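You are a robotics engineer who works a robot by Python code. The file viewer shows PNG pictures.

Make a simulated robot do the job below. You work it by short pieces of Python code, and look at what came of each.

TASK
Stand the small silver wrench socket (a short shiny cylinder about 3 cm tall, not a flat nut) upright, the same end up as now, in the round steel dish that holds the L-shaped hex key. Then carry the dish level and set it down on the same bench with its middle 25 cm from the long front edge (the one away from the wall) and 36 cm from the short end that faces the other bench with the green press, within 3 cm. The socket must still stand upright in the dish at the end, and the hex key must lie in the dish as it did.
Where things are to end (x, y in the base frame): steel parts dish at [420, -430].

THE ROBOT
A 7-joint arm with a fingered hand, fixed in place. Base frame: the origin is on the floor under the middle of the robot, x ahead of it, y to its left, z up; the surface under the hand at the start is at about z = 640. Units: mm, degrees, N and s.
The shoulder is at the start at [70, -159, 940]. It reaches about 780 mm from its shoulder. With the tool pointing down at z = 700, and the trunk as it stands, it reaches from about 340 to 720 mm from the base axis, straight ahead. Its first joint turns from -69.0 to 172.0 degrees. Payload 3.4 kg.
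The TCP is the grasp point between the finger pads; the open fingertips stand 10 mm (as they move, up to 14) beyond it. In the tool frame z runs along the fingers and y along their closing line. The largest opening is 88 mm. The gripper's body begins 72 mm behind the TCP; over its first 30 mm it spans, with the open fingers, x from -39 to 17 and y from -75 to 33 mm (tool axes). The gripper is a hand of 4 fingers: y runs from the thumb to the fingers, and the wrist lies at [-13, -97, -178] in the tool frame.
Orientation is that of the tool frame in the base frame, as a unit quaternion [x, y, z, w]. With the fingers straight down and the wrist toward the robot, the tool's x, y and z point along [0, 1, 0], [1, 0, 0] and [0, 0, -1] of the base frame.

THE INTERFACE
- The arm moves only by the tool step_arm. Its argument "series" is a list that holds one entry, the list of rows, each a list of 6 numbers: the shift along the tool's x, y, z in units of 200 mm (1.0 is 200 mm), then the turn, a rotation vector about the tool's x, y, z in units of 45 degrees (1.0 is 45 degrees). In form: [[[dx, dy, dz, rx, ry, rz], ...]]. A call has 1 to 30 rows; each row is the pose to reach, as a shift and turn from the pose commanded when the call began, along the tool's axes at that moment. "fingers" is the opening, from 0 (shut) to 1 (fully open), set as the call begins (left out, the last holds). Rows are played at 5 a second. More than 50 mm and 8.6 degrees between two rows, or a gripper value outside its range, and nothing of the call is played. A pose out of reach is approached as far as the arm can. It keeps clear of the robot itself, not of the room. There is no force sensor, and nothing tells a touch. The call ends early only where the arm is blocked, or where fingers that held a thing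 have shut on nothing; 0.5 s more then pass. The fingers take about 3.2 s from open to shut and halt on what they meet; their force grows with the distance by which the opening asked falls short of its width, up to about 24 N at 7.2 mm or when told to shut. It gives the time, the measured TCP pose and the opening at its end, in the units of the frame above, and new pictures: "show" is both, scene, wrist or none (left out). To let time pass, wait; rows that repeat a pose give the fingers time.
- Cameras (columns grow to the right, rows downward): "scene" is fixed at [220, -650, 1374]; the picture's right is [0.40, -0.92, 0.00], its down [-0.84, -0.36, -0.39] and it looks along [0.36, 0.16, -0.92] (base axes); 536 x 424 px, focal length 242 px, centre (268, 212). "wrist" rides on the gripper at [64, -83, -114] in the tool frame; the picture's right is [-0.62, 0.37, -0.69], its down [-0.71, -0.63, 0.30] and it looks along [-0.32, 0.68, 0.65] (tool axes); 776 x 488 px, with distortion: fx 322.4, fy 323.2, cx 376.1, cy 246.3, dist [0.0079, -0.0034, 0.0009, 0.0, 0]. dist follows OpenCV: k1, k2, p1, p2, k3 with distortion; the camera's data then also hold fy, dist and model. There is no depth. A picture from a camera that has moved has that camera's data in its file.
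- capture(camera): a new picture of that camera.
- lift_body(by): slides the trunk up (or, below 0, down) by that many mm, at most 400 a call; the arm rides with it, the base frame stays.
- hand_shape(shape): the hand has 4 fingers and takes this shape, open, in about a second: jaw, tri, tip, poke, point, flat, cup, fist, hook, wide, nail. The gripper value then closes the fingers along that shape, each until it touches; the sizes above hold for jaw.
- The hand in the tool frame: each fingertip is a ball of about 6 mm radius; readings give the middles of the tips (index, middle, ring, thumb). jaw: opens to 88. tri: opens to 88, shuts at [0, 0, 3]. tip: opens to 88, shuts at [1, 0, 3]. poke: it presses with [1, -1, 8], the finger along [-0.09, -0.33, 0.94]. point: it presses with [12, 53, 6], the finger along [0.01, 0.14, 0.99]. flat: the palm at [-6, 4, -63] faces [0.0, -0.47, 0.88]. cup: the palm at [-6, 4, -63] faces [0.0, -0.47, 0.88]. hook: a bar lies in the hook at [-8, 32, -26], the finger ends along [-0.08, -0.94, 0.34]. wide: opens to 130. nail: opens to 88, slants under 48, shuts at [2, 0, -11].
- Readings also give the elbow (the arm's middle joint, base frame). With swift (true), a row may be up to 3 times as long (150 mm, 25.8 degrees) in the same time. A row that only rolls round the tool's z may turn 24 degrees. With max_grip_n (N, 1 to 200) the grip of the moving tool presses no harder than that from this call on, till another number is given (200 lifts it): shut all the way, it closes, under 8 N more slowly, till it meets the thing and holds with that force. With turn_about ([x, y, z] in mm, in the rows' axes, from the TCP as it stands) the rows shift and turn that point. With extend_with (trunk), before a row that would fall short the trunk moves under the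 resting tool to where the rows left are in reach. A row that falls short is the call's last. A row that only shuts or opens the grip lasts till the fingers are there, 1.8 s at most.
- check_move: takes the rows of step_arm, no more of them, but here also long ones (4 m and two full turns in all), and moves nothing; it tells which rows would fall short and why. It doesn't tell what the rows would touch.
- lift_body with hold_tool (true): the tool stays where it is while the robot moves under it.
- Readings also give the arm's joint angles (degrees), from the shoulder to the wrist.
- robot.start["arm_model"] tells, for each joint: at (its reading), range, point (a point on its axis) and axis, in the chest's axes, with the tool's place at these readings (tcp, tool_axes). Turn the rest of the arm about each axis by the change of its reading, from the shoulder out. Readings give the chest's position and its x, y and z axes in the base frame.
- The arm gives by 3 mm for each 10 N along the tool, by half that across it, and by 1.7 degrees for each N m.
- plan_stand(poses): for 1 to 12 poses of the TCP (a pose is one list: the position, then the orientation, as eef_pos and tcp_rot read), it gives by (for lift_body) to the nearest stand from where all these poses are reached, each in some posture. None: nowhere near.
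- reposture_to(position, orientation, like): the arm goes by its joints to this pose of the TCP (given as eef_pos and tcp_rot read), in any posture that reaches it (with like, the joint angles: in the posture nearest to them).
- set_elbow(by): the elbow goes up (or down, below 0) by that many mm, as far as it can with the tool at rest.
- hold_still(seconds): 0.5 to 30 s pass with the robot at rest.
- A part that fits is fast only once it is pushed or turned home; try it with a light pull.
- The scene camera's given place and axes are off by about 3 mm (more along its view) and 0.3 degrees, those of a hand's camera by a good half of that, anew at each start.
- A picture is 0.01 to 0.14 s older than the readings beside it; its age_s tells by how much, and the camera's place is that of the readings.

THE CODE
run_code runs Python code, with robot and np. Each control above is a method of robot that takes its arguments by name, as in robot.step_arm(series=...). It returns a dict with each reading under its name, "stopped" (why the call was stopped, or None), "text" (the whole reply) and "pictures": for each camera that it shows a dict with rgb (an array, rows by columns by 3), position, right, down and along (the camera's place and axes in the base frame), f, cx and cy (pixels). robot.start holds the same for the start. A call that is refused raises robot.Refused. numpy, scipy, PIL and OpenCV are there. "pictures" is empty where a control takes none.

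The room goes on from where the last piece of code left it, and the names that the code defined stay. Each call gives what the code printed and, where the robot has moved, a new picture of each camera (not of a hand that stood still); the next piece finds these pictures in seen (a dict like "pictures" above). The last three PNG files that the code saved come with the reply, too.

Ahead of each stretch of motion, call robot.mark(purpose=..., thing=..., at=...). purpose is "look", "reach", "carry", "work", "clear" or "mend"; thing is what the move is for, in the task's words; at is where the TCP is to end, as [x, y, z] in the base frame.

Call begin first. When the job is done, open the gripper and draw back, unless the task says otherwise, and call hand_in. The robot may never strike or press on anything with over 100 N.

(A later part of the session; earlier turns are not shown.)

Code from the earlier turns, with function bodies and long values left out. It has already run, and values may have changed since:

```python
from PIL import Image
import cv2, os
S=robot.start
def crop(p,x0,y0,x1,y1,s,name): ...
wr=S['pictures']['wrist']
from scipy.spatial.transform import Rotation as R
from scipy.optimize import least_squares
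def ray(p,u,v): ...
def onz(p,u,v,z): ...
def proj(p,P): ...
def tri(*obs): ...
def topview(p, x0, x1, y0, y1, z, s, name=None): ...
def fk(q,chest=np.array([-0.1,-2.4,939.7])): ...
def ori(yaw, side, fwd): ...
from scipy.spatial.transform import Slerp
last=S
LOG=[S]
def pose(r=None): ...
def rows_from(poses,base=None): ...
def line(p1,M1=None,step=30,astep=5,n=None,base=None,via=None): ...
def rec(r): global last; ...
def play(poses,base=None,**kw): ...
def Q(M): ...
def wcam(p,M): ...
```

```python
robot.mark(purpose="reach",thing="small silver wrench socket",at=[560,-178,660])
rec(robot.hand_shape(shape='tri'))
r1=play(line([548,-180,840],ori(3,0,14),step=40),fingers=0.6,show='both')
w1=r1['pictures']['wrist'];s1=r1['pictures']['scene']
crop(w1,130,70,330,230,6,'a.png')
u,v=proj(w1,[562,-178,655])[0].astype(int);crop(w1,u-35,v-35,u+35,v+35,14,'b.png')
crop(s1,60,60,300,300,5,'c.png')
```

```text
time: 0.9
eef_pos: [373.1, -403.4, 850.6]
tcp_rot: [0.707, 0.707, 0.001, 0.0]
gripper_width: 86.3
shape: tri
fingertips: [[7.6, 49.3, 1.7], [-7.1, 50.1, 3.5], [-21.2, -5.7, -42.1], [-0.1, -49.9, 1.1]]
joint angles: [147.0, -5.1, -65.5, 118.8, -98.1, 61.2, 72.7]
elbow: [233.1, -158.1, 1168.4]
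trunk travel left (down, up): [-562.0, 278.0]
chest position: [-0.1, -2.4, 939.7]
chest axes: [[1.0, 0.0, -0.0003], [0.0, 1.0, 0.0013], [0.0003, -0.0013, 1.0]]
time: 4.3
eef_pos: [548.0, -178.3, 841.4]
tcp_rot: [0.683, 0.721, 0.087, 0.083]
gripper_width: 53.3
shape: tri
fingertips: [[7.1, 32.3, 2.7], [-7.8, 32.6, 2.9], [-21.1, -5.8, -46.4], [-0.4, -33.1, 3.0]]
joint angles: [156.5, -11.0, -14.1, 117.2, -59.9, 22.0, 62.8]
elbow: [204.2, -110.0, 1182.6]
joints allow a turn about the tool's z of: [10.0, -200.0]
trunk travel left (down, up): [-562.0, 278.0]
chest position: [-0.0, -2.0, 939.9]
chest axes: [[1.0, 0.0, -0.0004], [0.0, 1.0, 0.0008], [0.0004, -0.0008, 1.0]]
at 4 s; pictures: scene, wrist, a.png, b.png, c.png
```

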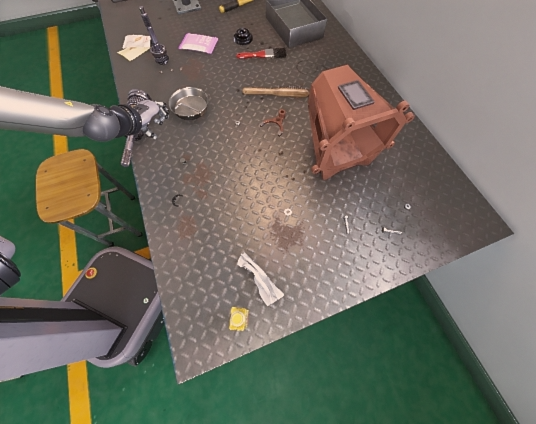

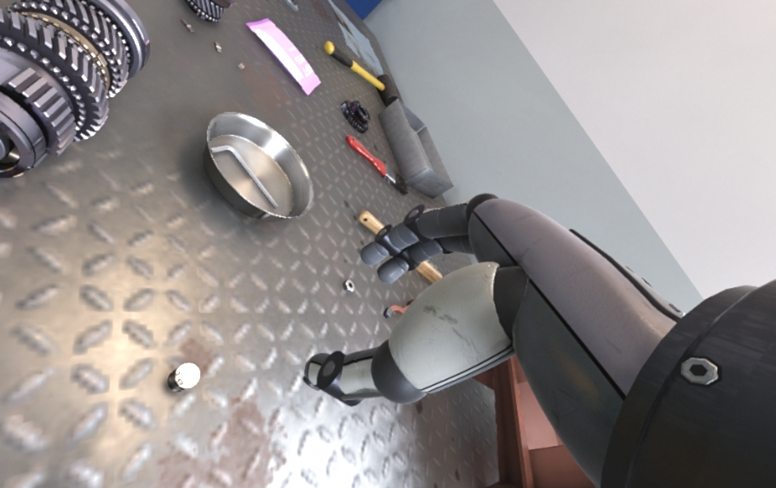

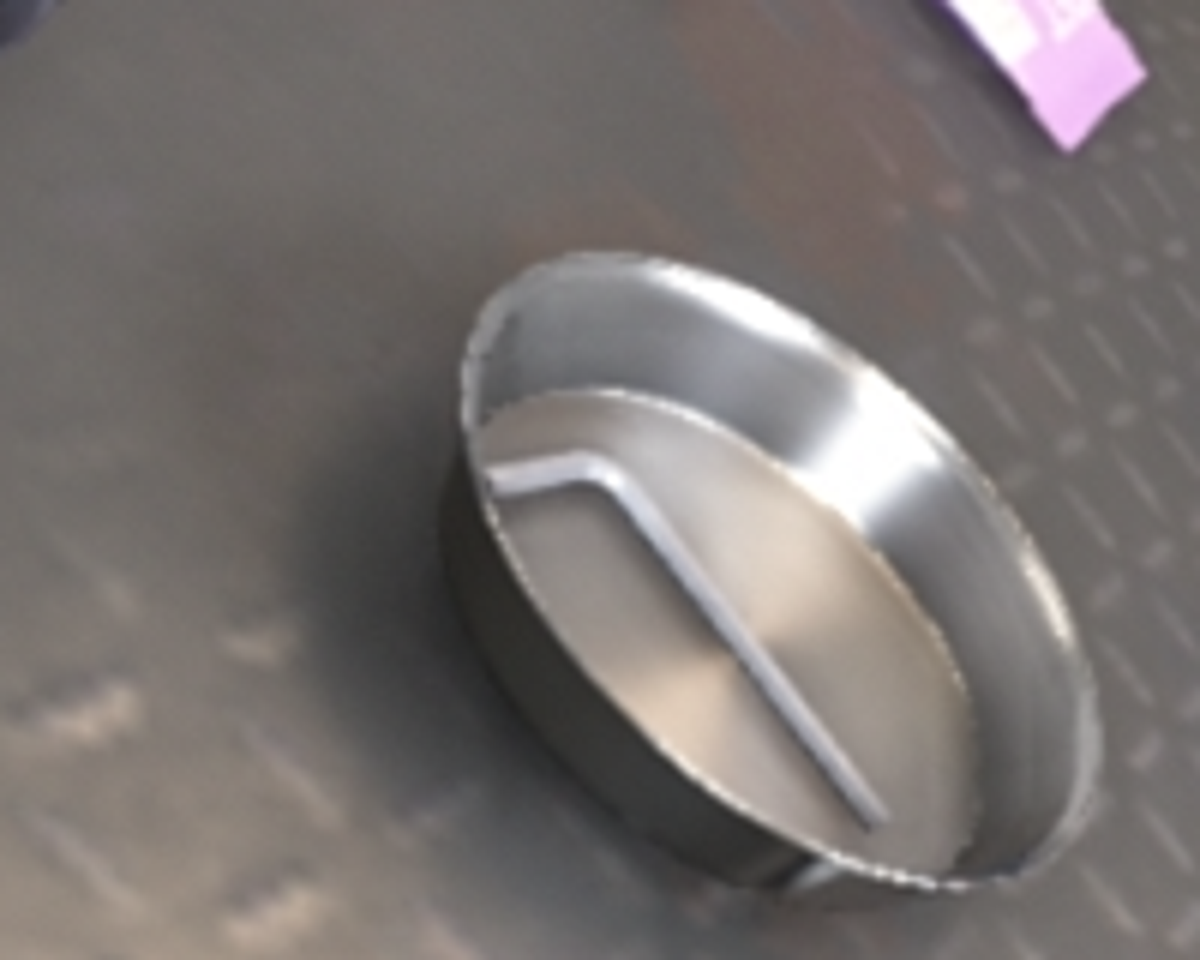

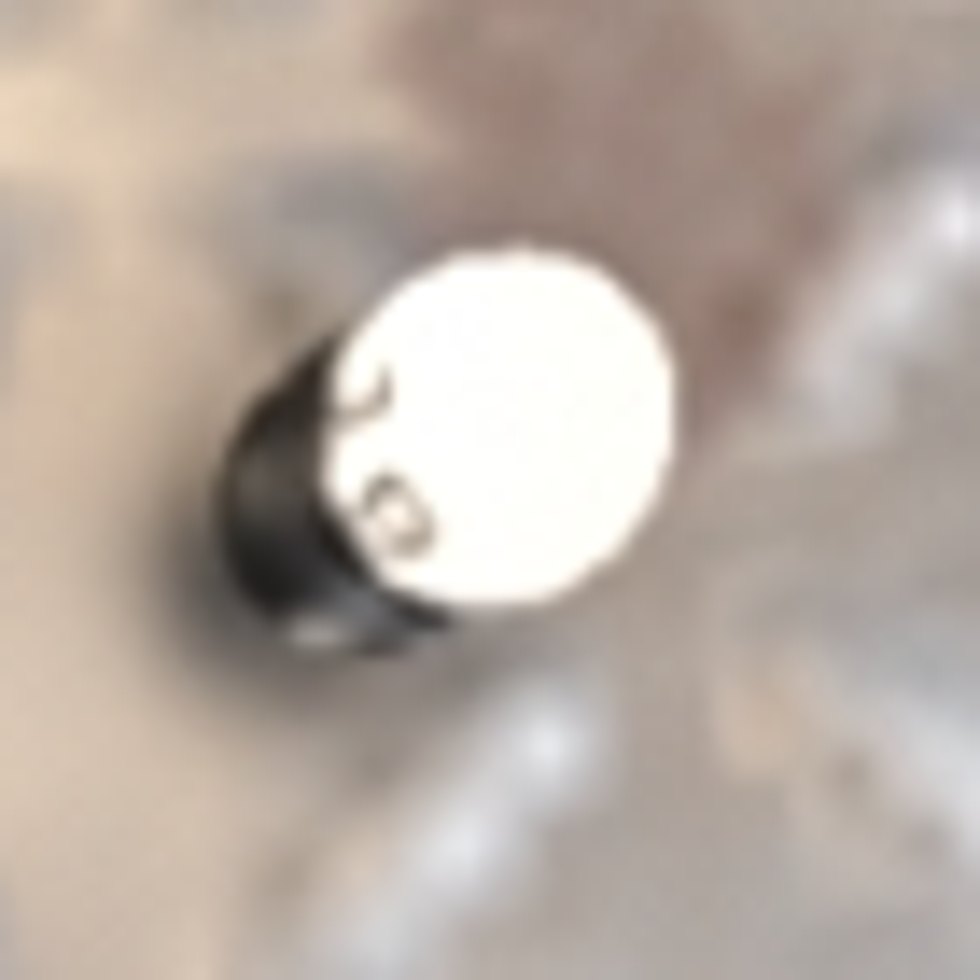

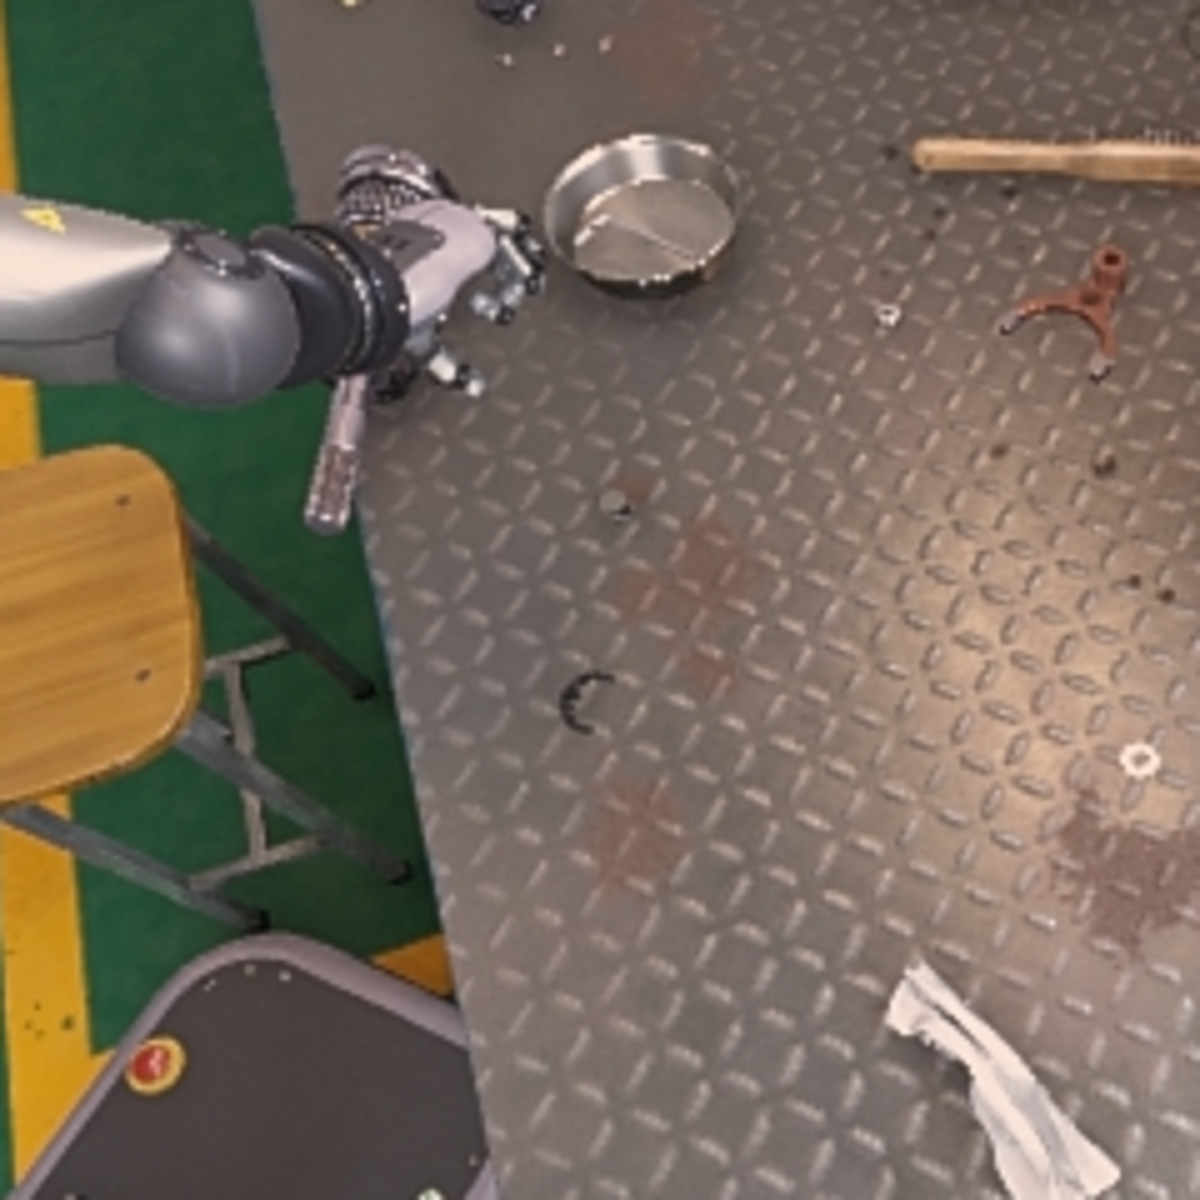

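```python
u1,v1=u-35+502/14-.5,v-35+427/14-.5
print(tri((wr,150+515/22-.5,40+460/22-.5),(w1,u1,v1)))
r2=rec(robot.lift_body(by=-120))
w2=robot.capture(camera='wrist')['pictures']['wrist'];s2=robot.capture(camera='scene')['pictures']['scene']
print(w2['position'])
crop(w2,210,20,410,200,6,'a.png')
u,v=proj(w2,[562,-178,655])[0].astype(int);print(u,v);crop(w2,u-50,v-50,u+50,v+50,10,'b.png')
Image.fromarray(np.hstack([topview(p,450,900,-330,30,645,1.5) for p in (wr,w1,w2)])).save('c.png')
```

```text
(array([ 566.65, -175.71,  652.85]), [0.9, 0.9])
time: 6.3
eef_pos: [546.3, -178.4, 720.9]
tcp_rot: [0.683, 0.721, 0.088, 0.083]
gripper_width: 53.3
shape: tri
fingertips: [[7.1, 32.3, 2.7], [-7.8, 32.6, 2.9], [-21.1, -5.8, -46.4], [-0.4, -33.1, 3.0]]
joint angles: [156.6, -11.1, -14.2, 117.2, -60.2, 22.0, 63.2]
elbow: [204.0, -110.9, 1060.8]
trunk travel left (down, up): [-442.0, 398.0]
chest position: [0.2, -0.0, 818.4]
chest axes: [[1.0, 0.0, -0.0004], [0.0, 1.0, 0.0008], [0.0004, -0.0008, 1.0]]
[ 435.7 -120.1  811.8]
284 328
at 6 s; pictures: scene, wrist, a.png, b.png, c.png
```

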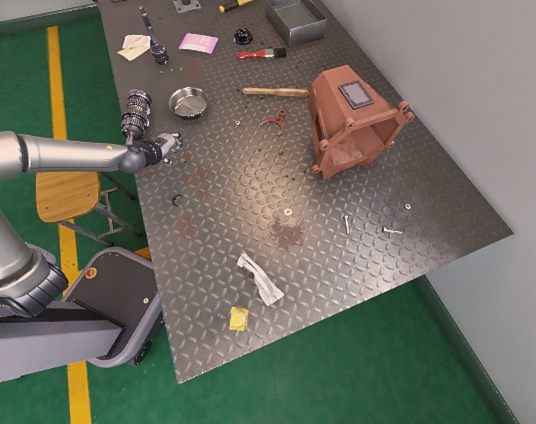

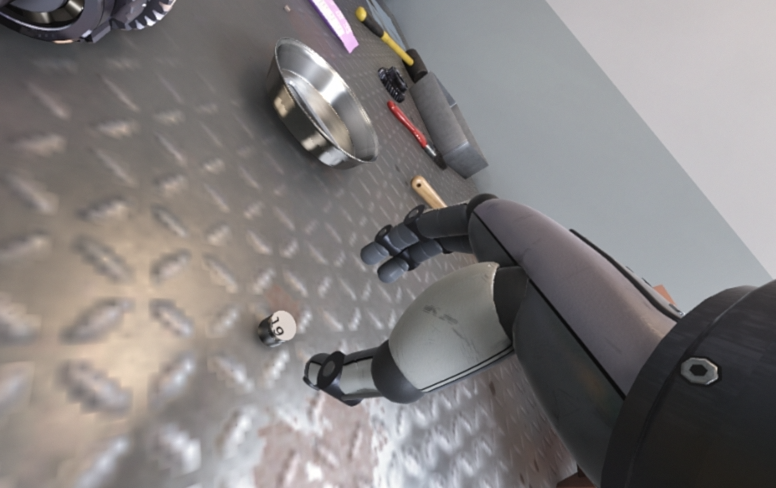

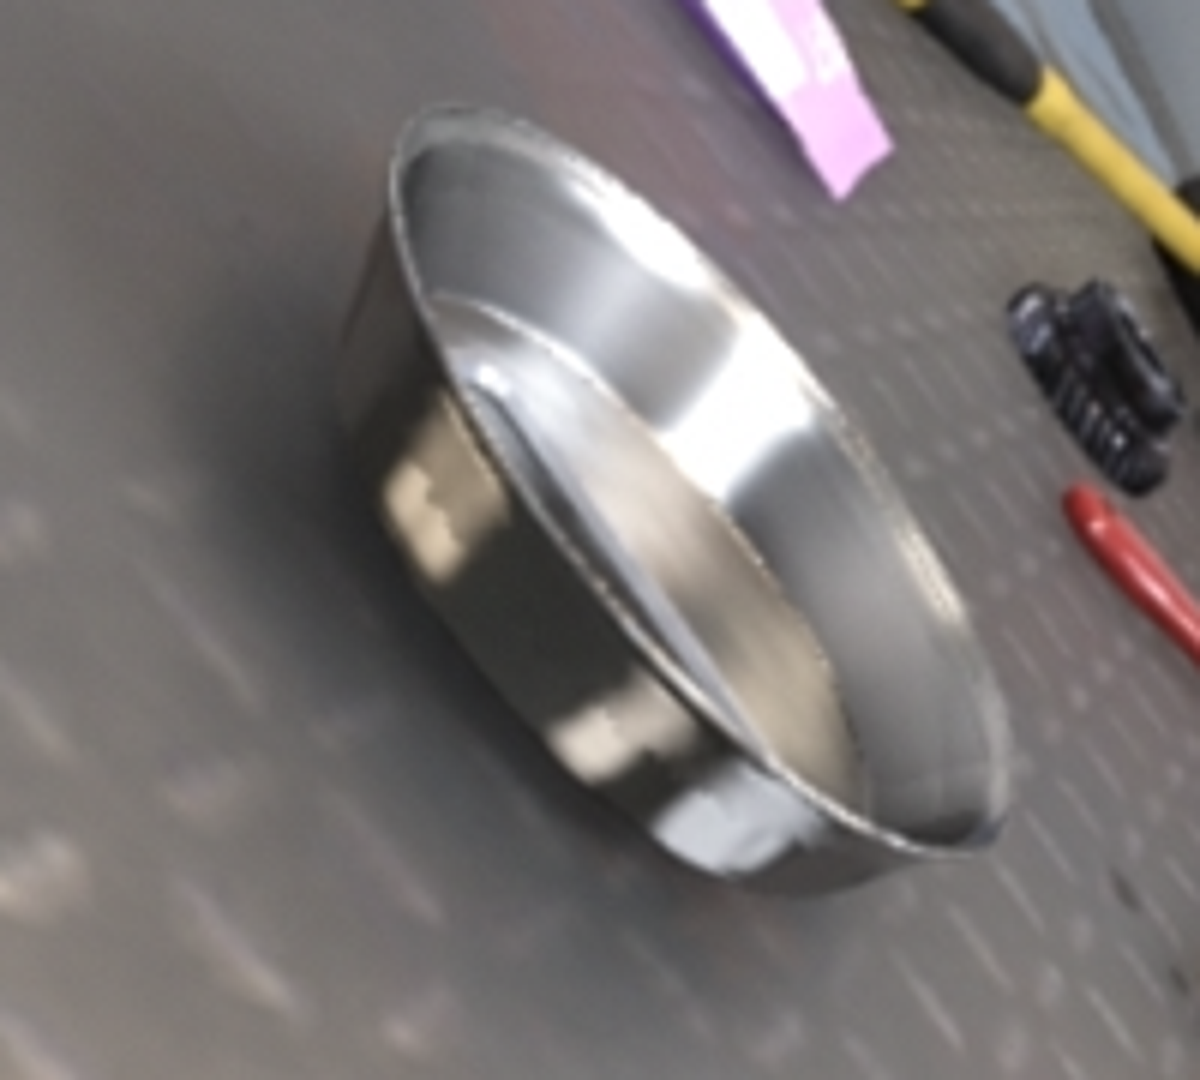

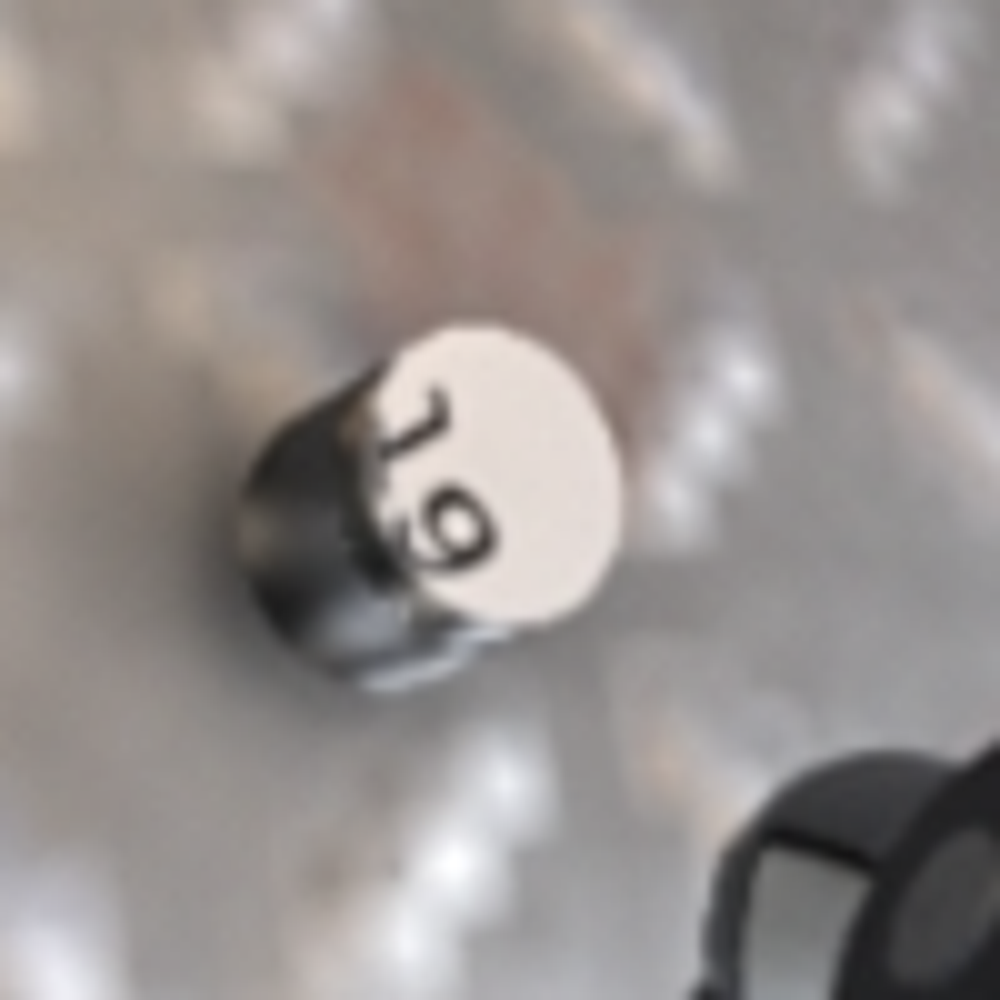

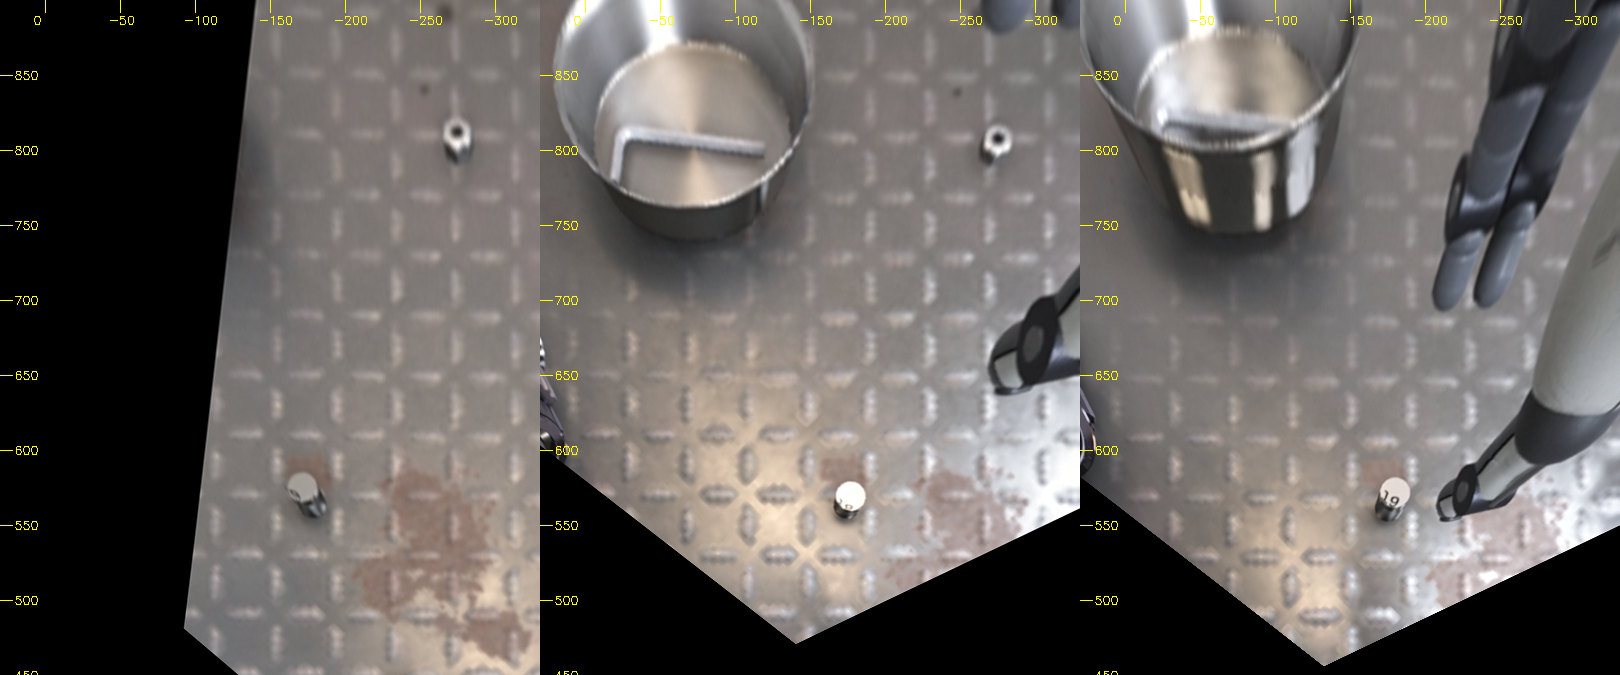

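```python
u2,v2=234+495/10-.5,278+476/10-.5
ob=[(wr,150+515/22-.5,40+460/22-.5),(w1,u1,v1),(w2,u2,v2)]
print(tri(*ob),tri(*ob[1:]),tri(ob[0],ob[2]))
# texture matching on the bench plane
def gray(p,x0,x1,y0,y1,z,s):
    xs=np.arange(x1,x0,-1/s); ys=np.arange(y1,y0,-1/s);X,Y=np.meshgrid(xs,ys,indexing='ij')
    uv=proj(p,np.c_[X.ravel(),Y.ravel(),np.full(X.size,z)]).astype('f')
    g=cv2.remap(p['rgb'].astype('f').mean(2),uv[:,0].reshape(X.shape),uv[:,1].reshape(X.shape),cv2.INTER_CUBIC)
    return cv2.GaussianBlur(g,(0,0),1.2*s)-cv2.GaussianBlur(g,(0,0),6*s)
def match(pa,pb,x,y,z=643,h=30,m=9,s=2):
    A=gray(pa,x-h-15,x+h+15,y-h-15,y+h+15,z,s)[15*s:-15*s,15*s:-15*s];B=gray(pb,x-h-m-15,x+h+m+15,y-h-m-15,y+h+m+15,z,s)[15*s:-15*s,15*s:-15*s]
    c=cv2.matchTemplate(B,A,cv2.TM_CCOEFF_NORMED);i,j=np.unravel_index(c.argmax(),c.shape)
    if not(0<i<c.shape[0]-1 and 0<j<c.shape[1]-1): return 0,0,0
    di=.5*(c[i-1,j]-c[i+1,j])/(c[i-1,j]-2*c[i,j]+c[i+1,j]);dj=.5*(c[i,j-1]-c[i,j+1])/(c[i,j-1]-2*c[i,j]+c[i,j+1])
    return m-(i+di)/s,m-(j+dj)/s,c.max()
cams=[wr,w1,w2];MT=[]
for a,b in((0,1),(1,2),(0,2)):
    for x in range(480,860,50):
        for y in range(-330,-50,45):
            dx,dy,c=match(cams[a],cams[b],x,y)
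            if c>0.62:
                MT.append((a,b,proj(cams[a],[x,y,643.])[0],proj(cams[b],[x+dx,y+dy,643.])[0]));print(a,b,x,y,round(dx,1),round(dy,1),round(c,2))
```

```text
(array([ 565.83, -176.17,  653.33]), [1.1, 1.0, 1.0]) (array([ 565.21, -175.93,  653.31]), [0.9, 0.9]) (array([ 565.45, -176.74,  653.99]), [0.9, 0.9])
0 1 580 -240 -0.4 3.2 0.93
0 1 630 -240 -0.8 3.2 0.92
0 1 630 -195 -1.9 3.0 0.9
0 1 630 -150 -3.0 2.1 0.69
0 1 680 -240 -1.5 3.3 0.94
0 1 680 -195 -2.1 3.2 0.94
0 1 680 -150 -3.4 2.9 0.67
0 1 730 -285 -1.0 2.9 0.77
0 1 730 -240 -1.8 3.0 0.98
0 1 730 -195 -2.4 3.0 0.97
0 1 780 -330 -2.2 3.2 0.89
0 1 780 -285 -4.2 -0.1 0.8
0 1 780 -240 -2.4 2.1 0.91
0 1 780 -195 -2.6 2.9 0.97
0 1 830 -330 -2.2 3.9 0.78
0 1 830 -285 -5.0 -1.9 0.87
0 1 830 -240 -4.4 -1.1 0.72
0 1 830 -195 -2.9 2.7 0.98
1 2 580 -150 3.5 -2.0 0.63
1 2 630 -195 -1.8 -0.8 0.94
1 2 630 -150 -1.2 -0.6 0.77
1 2 630 -60 -2.2 -0.3 0.63
1 2 680 -240 -2.4 -0.7 0.8
1 2 680 -195 -1.6 -0.8 0.81
1 2 680 -150 -0.7 -1.0 0.93
1 2 680 -105 -0.2 -0.7 0.8
1 2 680 -60 -1.1 -0.8 0.83
1 2 730 -150 -1.4 -1.1 0.93
1 2 830 -195 -1.3 -0.4 0.86
0 2 480 -105 8.1 0.4 0.64
0 2 530 -195 -1.8 1.9 0.75
0 2 530 -150 -2.4 1.1 0.68
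0 2 630 -195 -3.8 2.3 0.95
0 2 630 -150 -4.4 1.9 0.94
0 2 680 -240 -3.7 2.9 0.82
0 2 680 -195 -3.6 2.4 0.85
0 2 680 -150 -4.0 1.8 0.71
0 2 830 -195 -4.2 2.6 0.89
at 6 s; pictures: none, as the robot has not moved
```

```python
def px(L,x0,y0,s): return np.array(L,float)/s+[x0-.5,y0-.5]
rim1=px([(462,380),(480,320),(530,270),(610,250),(700,270),(800,318),(900,388),(1000,492),(1070,622),(1102,740),(1075,835),(1010,880),(940,890),(830,862),(720,795),(620,710),(540,612),(485,505)],130,70,6)
flo1=px([(490,420),(540,397),(600,390),(680,405),(760,452),(880,555),(940,640),(973,730),(975,810)],130,70,6)
bot1=px([(442,540),(465,630),(520,712),(600,795),(690,865),(760,887)],130,70,6)
rim2=px([(390,175),(405,125),(450,103),(520,118),(620,182),(740,290),(850,420),(950,580),(1000,710),(1008,790),(990,843),(940,857),(860,832),(770,775),(640,645),(550,535),(460,395),(410,270)],210,20,6)
flo2=px([(440,296),(490,308),(560,350),(620,400),(740,525),(800,620),(845,710),(867,785)],210,20,6)
bot2=px([(385,520),(432,585),(545,740),(590,785),(655,838),(720,877),(790,897)],210,20,6)
st0=px([(285,330),(330,270),(420,257),(530,287),(650,372),(725,470),(742,545),(700,625),(610,660),(345,470)],150,40,22)
st1=px([(325,450),(350,345),(430,268),(525,248),(620,280),(675,400),(640,520),(560,592),(480,603),(385,575)],u1-502/14+.5,v1-427/14+.5,14)
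st2=px([(392,362),(430,331),(480,324),(540,347),(595,410),(622,495),(605,575),(560,618),(510,629),(430,598),(366,480)],234,278,10)
sb0=px([(222,545),(270,645),(350,725),(450,790),(540,820),(620,790)],150,40,22)
sb1=px([(218,500),(228,565),(275,625),(330,652),(380,657),(235,435)],u1-502/14+.5,v1-427/14+.5,14)
sb2=px([(243,490),(237,545),(262,615),(320,672),(385,692)],234,278,10)
RS=[S,r1,r2]
def adj(p,r,mount,dp=np.zeros(6)):
    P,M=pose(r);d=dict(p);Rm=M@R.from_rotvec(np.radians(mount[3:])).as_matrix()@M.T;Rp=R.from_rotvec(np.radians(dp[3:])).as_matrix()
    d['position']=P+Rp@(p['position']+M@mount[:3]-P)+dp[:3]
    for k in('right','down','along'): d[k]=Rp@Rm@p[k]
    return d
def circ(p,pts,c,z,rad):
    out=[]
    for u,v in pts:
        P=onz(p,u,v,z);a=np.arctan2(P[1]-c[1],P[0]-c[0])
        q=proj(p,np.array([[c[0]+rad*np.cos(t),c[1]+rad*np.sin(t),z] for t in(a,a+.01)]));t=q[1]-q[0];t/=np.linalg.norm(t)
        out.append((u-q[0,0])*t[1]-(v-q[0,1])*t[0])
    return np.array(out)
MT2=[m for m in MT if (lambda P:not(np.hypot(P[0]-810,P[1]+275)<45 or P[0]<590 and P[1]>-200))(onz(cams[m[0]],*m[2],643))]
def res(x):
    mount=x[:6];C=[adj(cams[i],RS[i],mount,x[6+6*i:12+6*i]) for i in range(3)]
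    zt,sx,sy,sz,sr,sbr,dx,dy,rz,rr,fz,fr,br=x[24:]
    o=[mount[:3]/1.7,mount[3:]/.17]+[np.r_[x[6+6*i:9+6*i]/.7,x[9+6*i:12+6*i]/.15] for i in range(3)]
    for a,b,pa,pb in MT2: o.append((proj(C[b],onz(C[a],*pa,zt))[0]-pb)/.5)
    for i,p in enumerate((st0,st1,st2)): o.append(circ(C[i],p,(sx,sy),sz,sr)/.4)
    for i,p in enumerate((sb0,sb1,sb2)): o.append(circ(C[i],p,(sx,sy),zt,sbr)/.8)
    for i,a,b,c in((1,rim1,flo1,bot1),(2,rim2,flo2,bot2)):
        o+= [circ(C[i],a,(dx,dy),rz,rr)/.6,circ(C[i],b,(dx,dy),fz,fr)/.6,circ(C[i],c,(dx,dy),zt,br)/1.]
    return np.concatenate(o)
x0=np.r_[np.zeros(24),642,565,-176,654,9.5,9.5,805,-70,675,75,644,62,63]
F=least_squares(res,x0,loss='soft_l1',diff_step=None,x_scale=1,jac='3-point')
sd=np.sqrt(np.diag(np.linalg.inv(F.jac.T@F.jac)))
print(F.x[:24].reshape(4,6),np.sqrt(np.mean(F.fun**2)))
for n,a,b in zip('zt,sx,sy,sz,sr,sbr,dx,dy,rz,rr,fz,fr,br'.split(','),F.x[24:],sd[24:]):print(n,round(a,1),round(b,1))
C=[adj(cams[i],RS[i],F.x[:6],F.x[6+6*i:12+6*i]) for i in range(3)]
print('key',[onz(C[1],*p,F.x[24]+5) for p in px([(492,482),(600,465),(876,820)],130,70,6)])
def tips(r):
    P,M=pose(r);return P+np.array(r['fingertips'])@M.T
def overlay(p,pts,box,s,name,rad=None):
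    x0,y0,x1,y1=box;im=np.array(Image.fromarray(p['rgb'][y0:y1,x0:x1]).resize(((x1-x0)*s,(y1-y0)*s),Image.BICUBIC))
    for P in pts:
        q=(proj(p,P)[0]-[x0-.5,y0-.5])*s
        rr=2 if rad is None else int(rad*p['f']/((P-p['position'])@p['along'])*s)
        cv2.circle(im,(int(q[0]),int(q[1])),rr,(255,0,0),1)
    Image.fromarray(im).save(name)
overlay(w2,tips(r2),(280,180,520,420),5,'a.png',6)
```

```text
[[ 0.06 -0.44 -0.28  0.52 -0.26 -0.02]
 [ 0.15  0.14  0.33 -0.01 -0.02  0.24]
 [-0.2  -0.77  0.05  0.06  0.04 -0.06]
 [ 0.04  0.45 -0.4  -0.36  0.14 -0.09]] 0.9502044077438874
zt 639.4 2.3
sx 562.3 2.2
sy -177.2 2.0
sz 653.0 2.2
sr 9.5 0.1
sbr 9.1 0.3
dx 797.4 3.5
dy -74.6 2.3
rz 676.0 2.4
rr 76.2 0.6
fz 646.7 2.6
fr 63.6 0.7
br 58.1 1.6
key [array([773.96, -22.84, 644.41]), array([803.9 , -27.66, 644.41]), array([ 793.61, -120.51,  644.41])]
at 6 s; pictures: a.png
```

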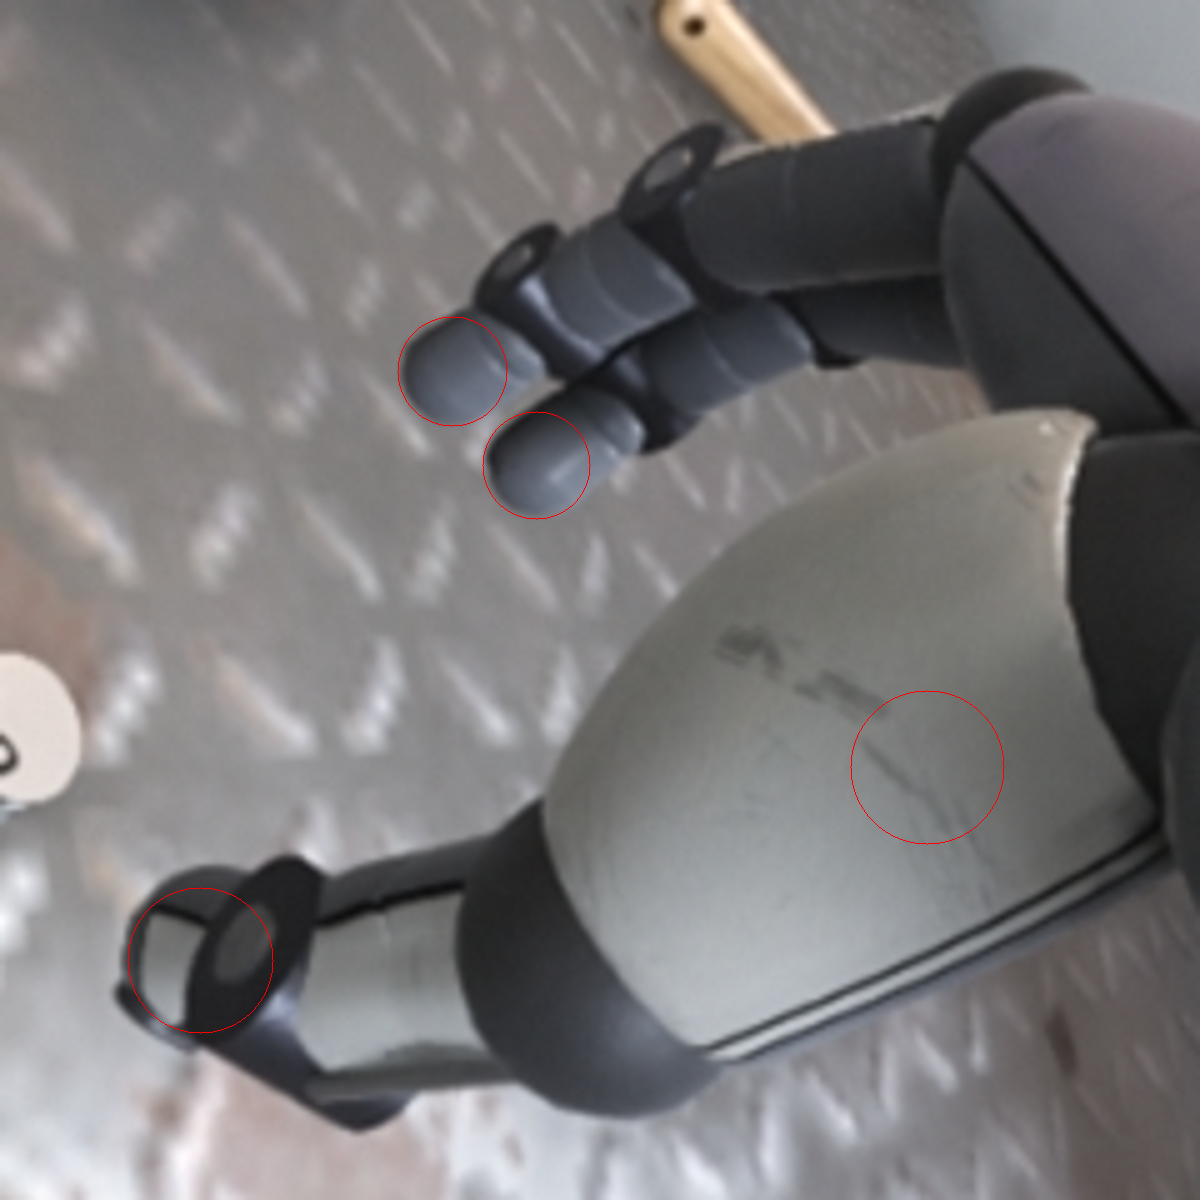

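```python
ims=[robot.capture(camera='scene')['pictures']['scene']['rgb'].astype('f') for i in range(6)]
sa=dict(s2);sa['rgb']=np.mean(ims,0).round().astype('uint8')
def tile(p,cs,h,s,cols):
    T=[np.array(Image.fromarray(p['rgb'][v-h:v+h,u-h:u+h]).resize((2*h*s,2*h*s),Image.LANCZOS)) for u,v in cs]
    return np.vstack([np.hstack(T[i:i+cols]) for i in range(0,len(T),cols)])
cs=[(288,212),(408,206),(392,230),(347,224),(237,123),(238,318),(281,153),(183,161),(172,70),(243,37),(288,177),(146,300)]
for c in cs: print(c,onz(sa,*c,641))
Image.fromarray(tile(sa,cs,15,13,4)).save('a.png')
crop(sa,100,0,536,400,4,'b.png')
crop(wr,400,330,600,488,6,'c.png')
```

```text
(288, 212) [ 535.11 -585.31  641.  ]
(408, 206) [ 713.92 -943.67  641.  ]
(392, 230) [ 608.74 -912.67  641.  ]
(347, 224) [ 571.48 -775.26  641.  ]
(237, 123) [ 808.18 -263.39  641.  ]
(238, 318) [ 182.59 -575.61  641.  ]
(281, 153) [ 744.53 -475.    641.  ]
(183, 161) [ 571.07 -162.89  641.  ]
(172, 70) [964.97 132.55 641.  ]
(243, 37) [1295.45  -54.49  641.  ]
(288, 177) [ 659.5  -536.21  641.  ]
(146, 300) [ 120.71 -314.47  641.  ]
at 6 s; pictures: a.png, b.png, c.png
```

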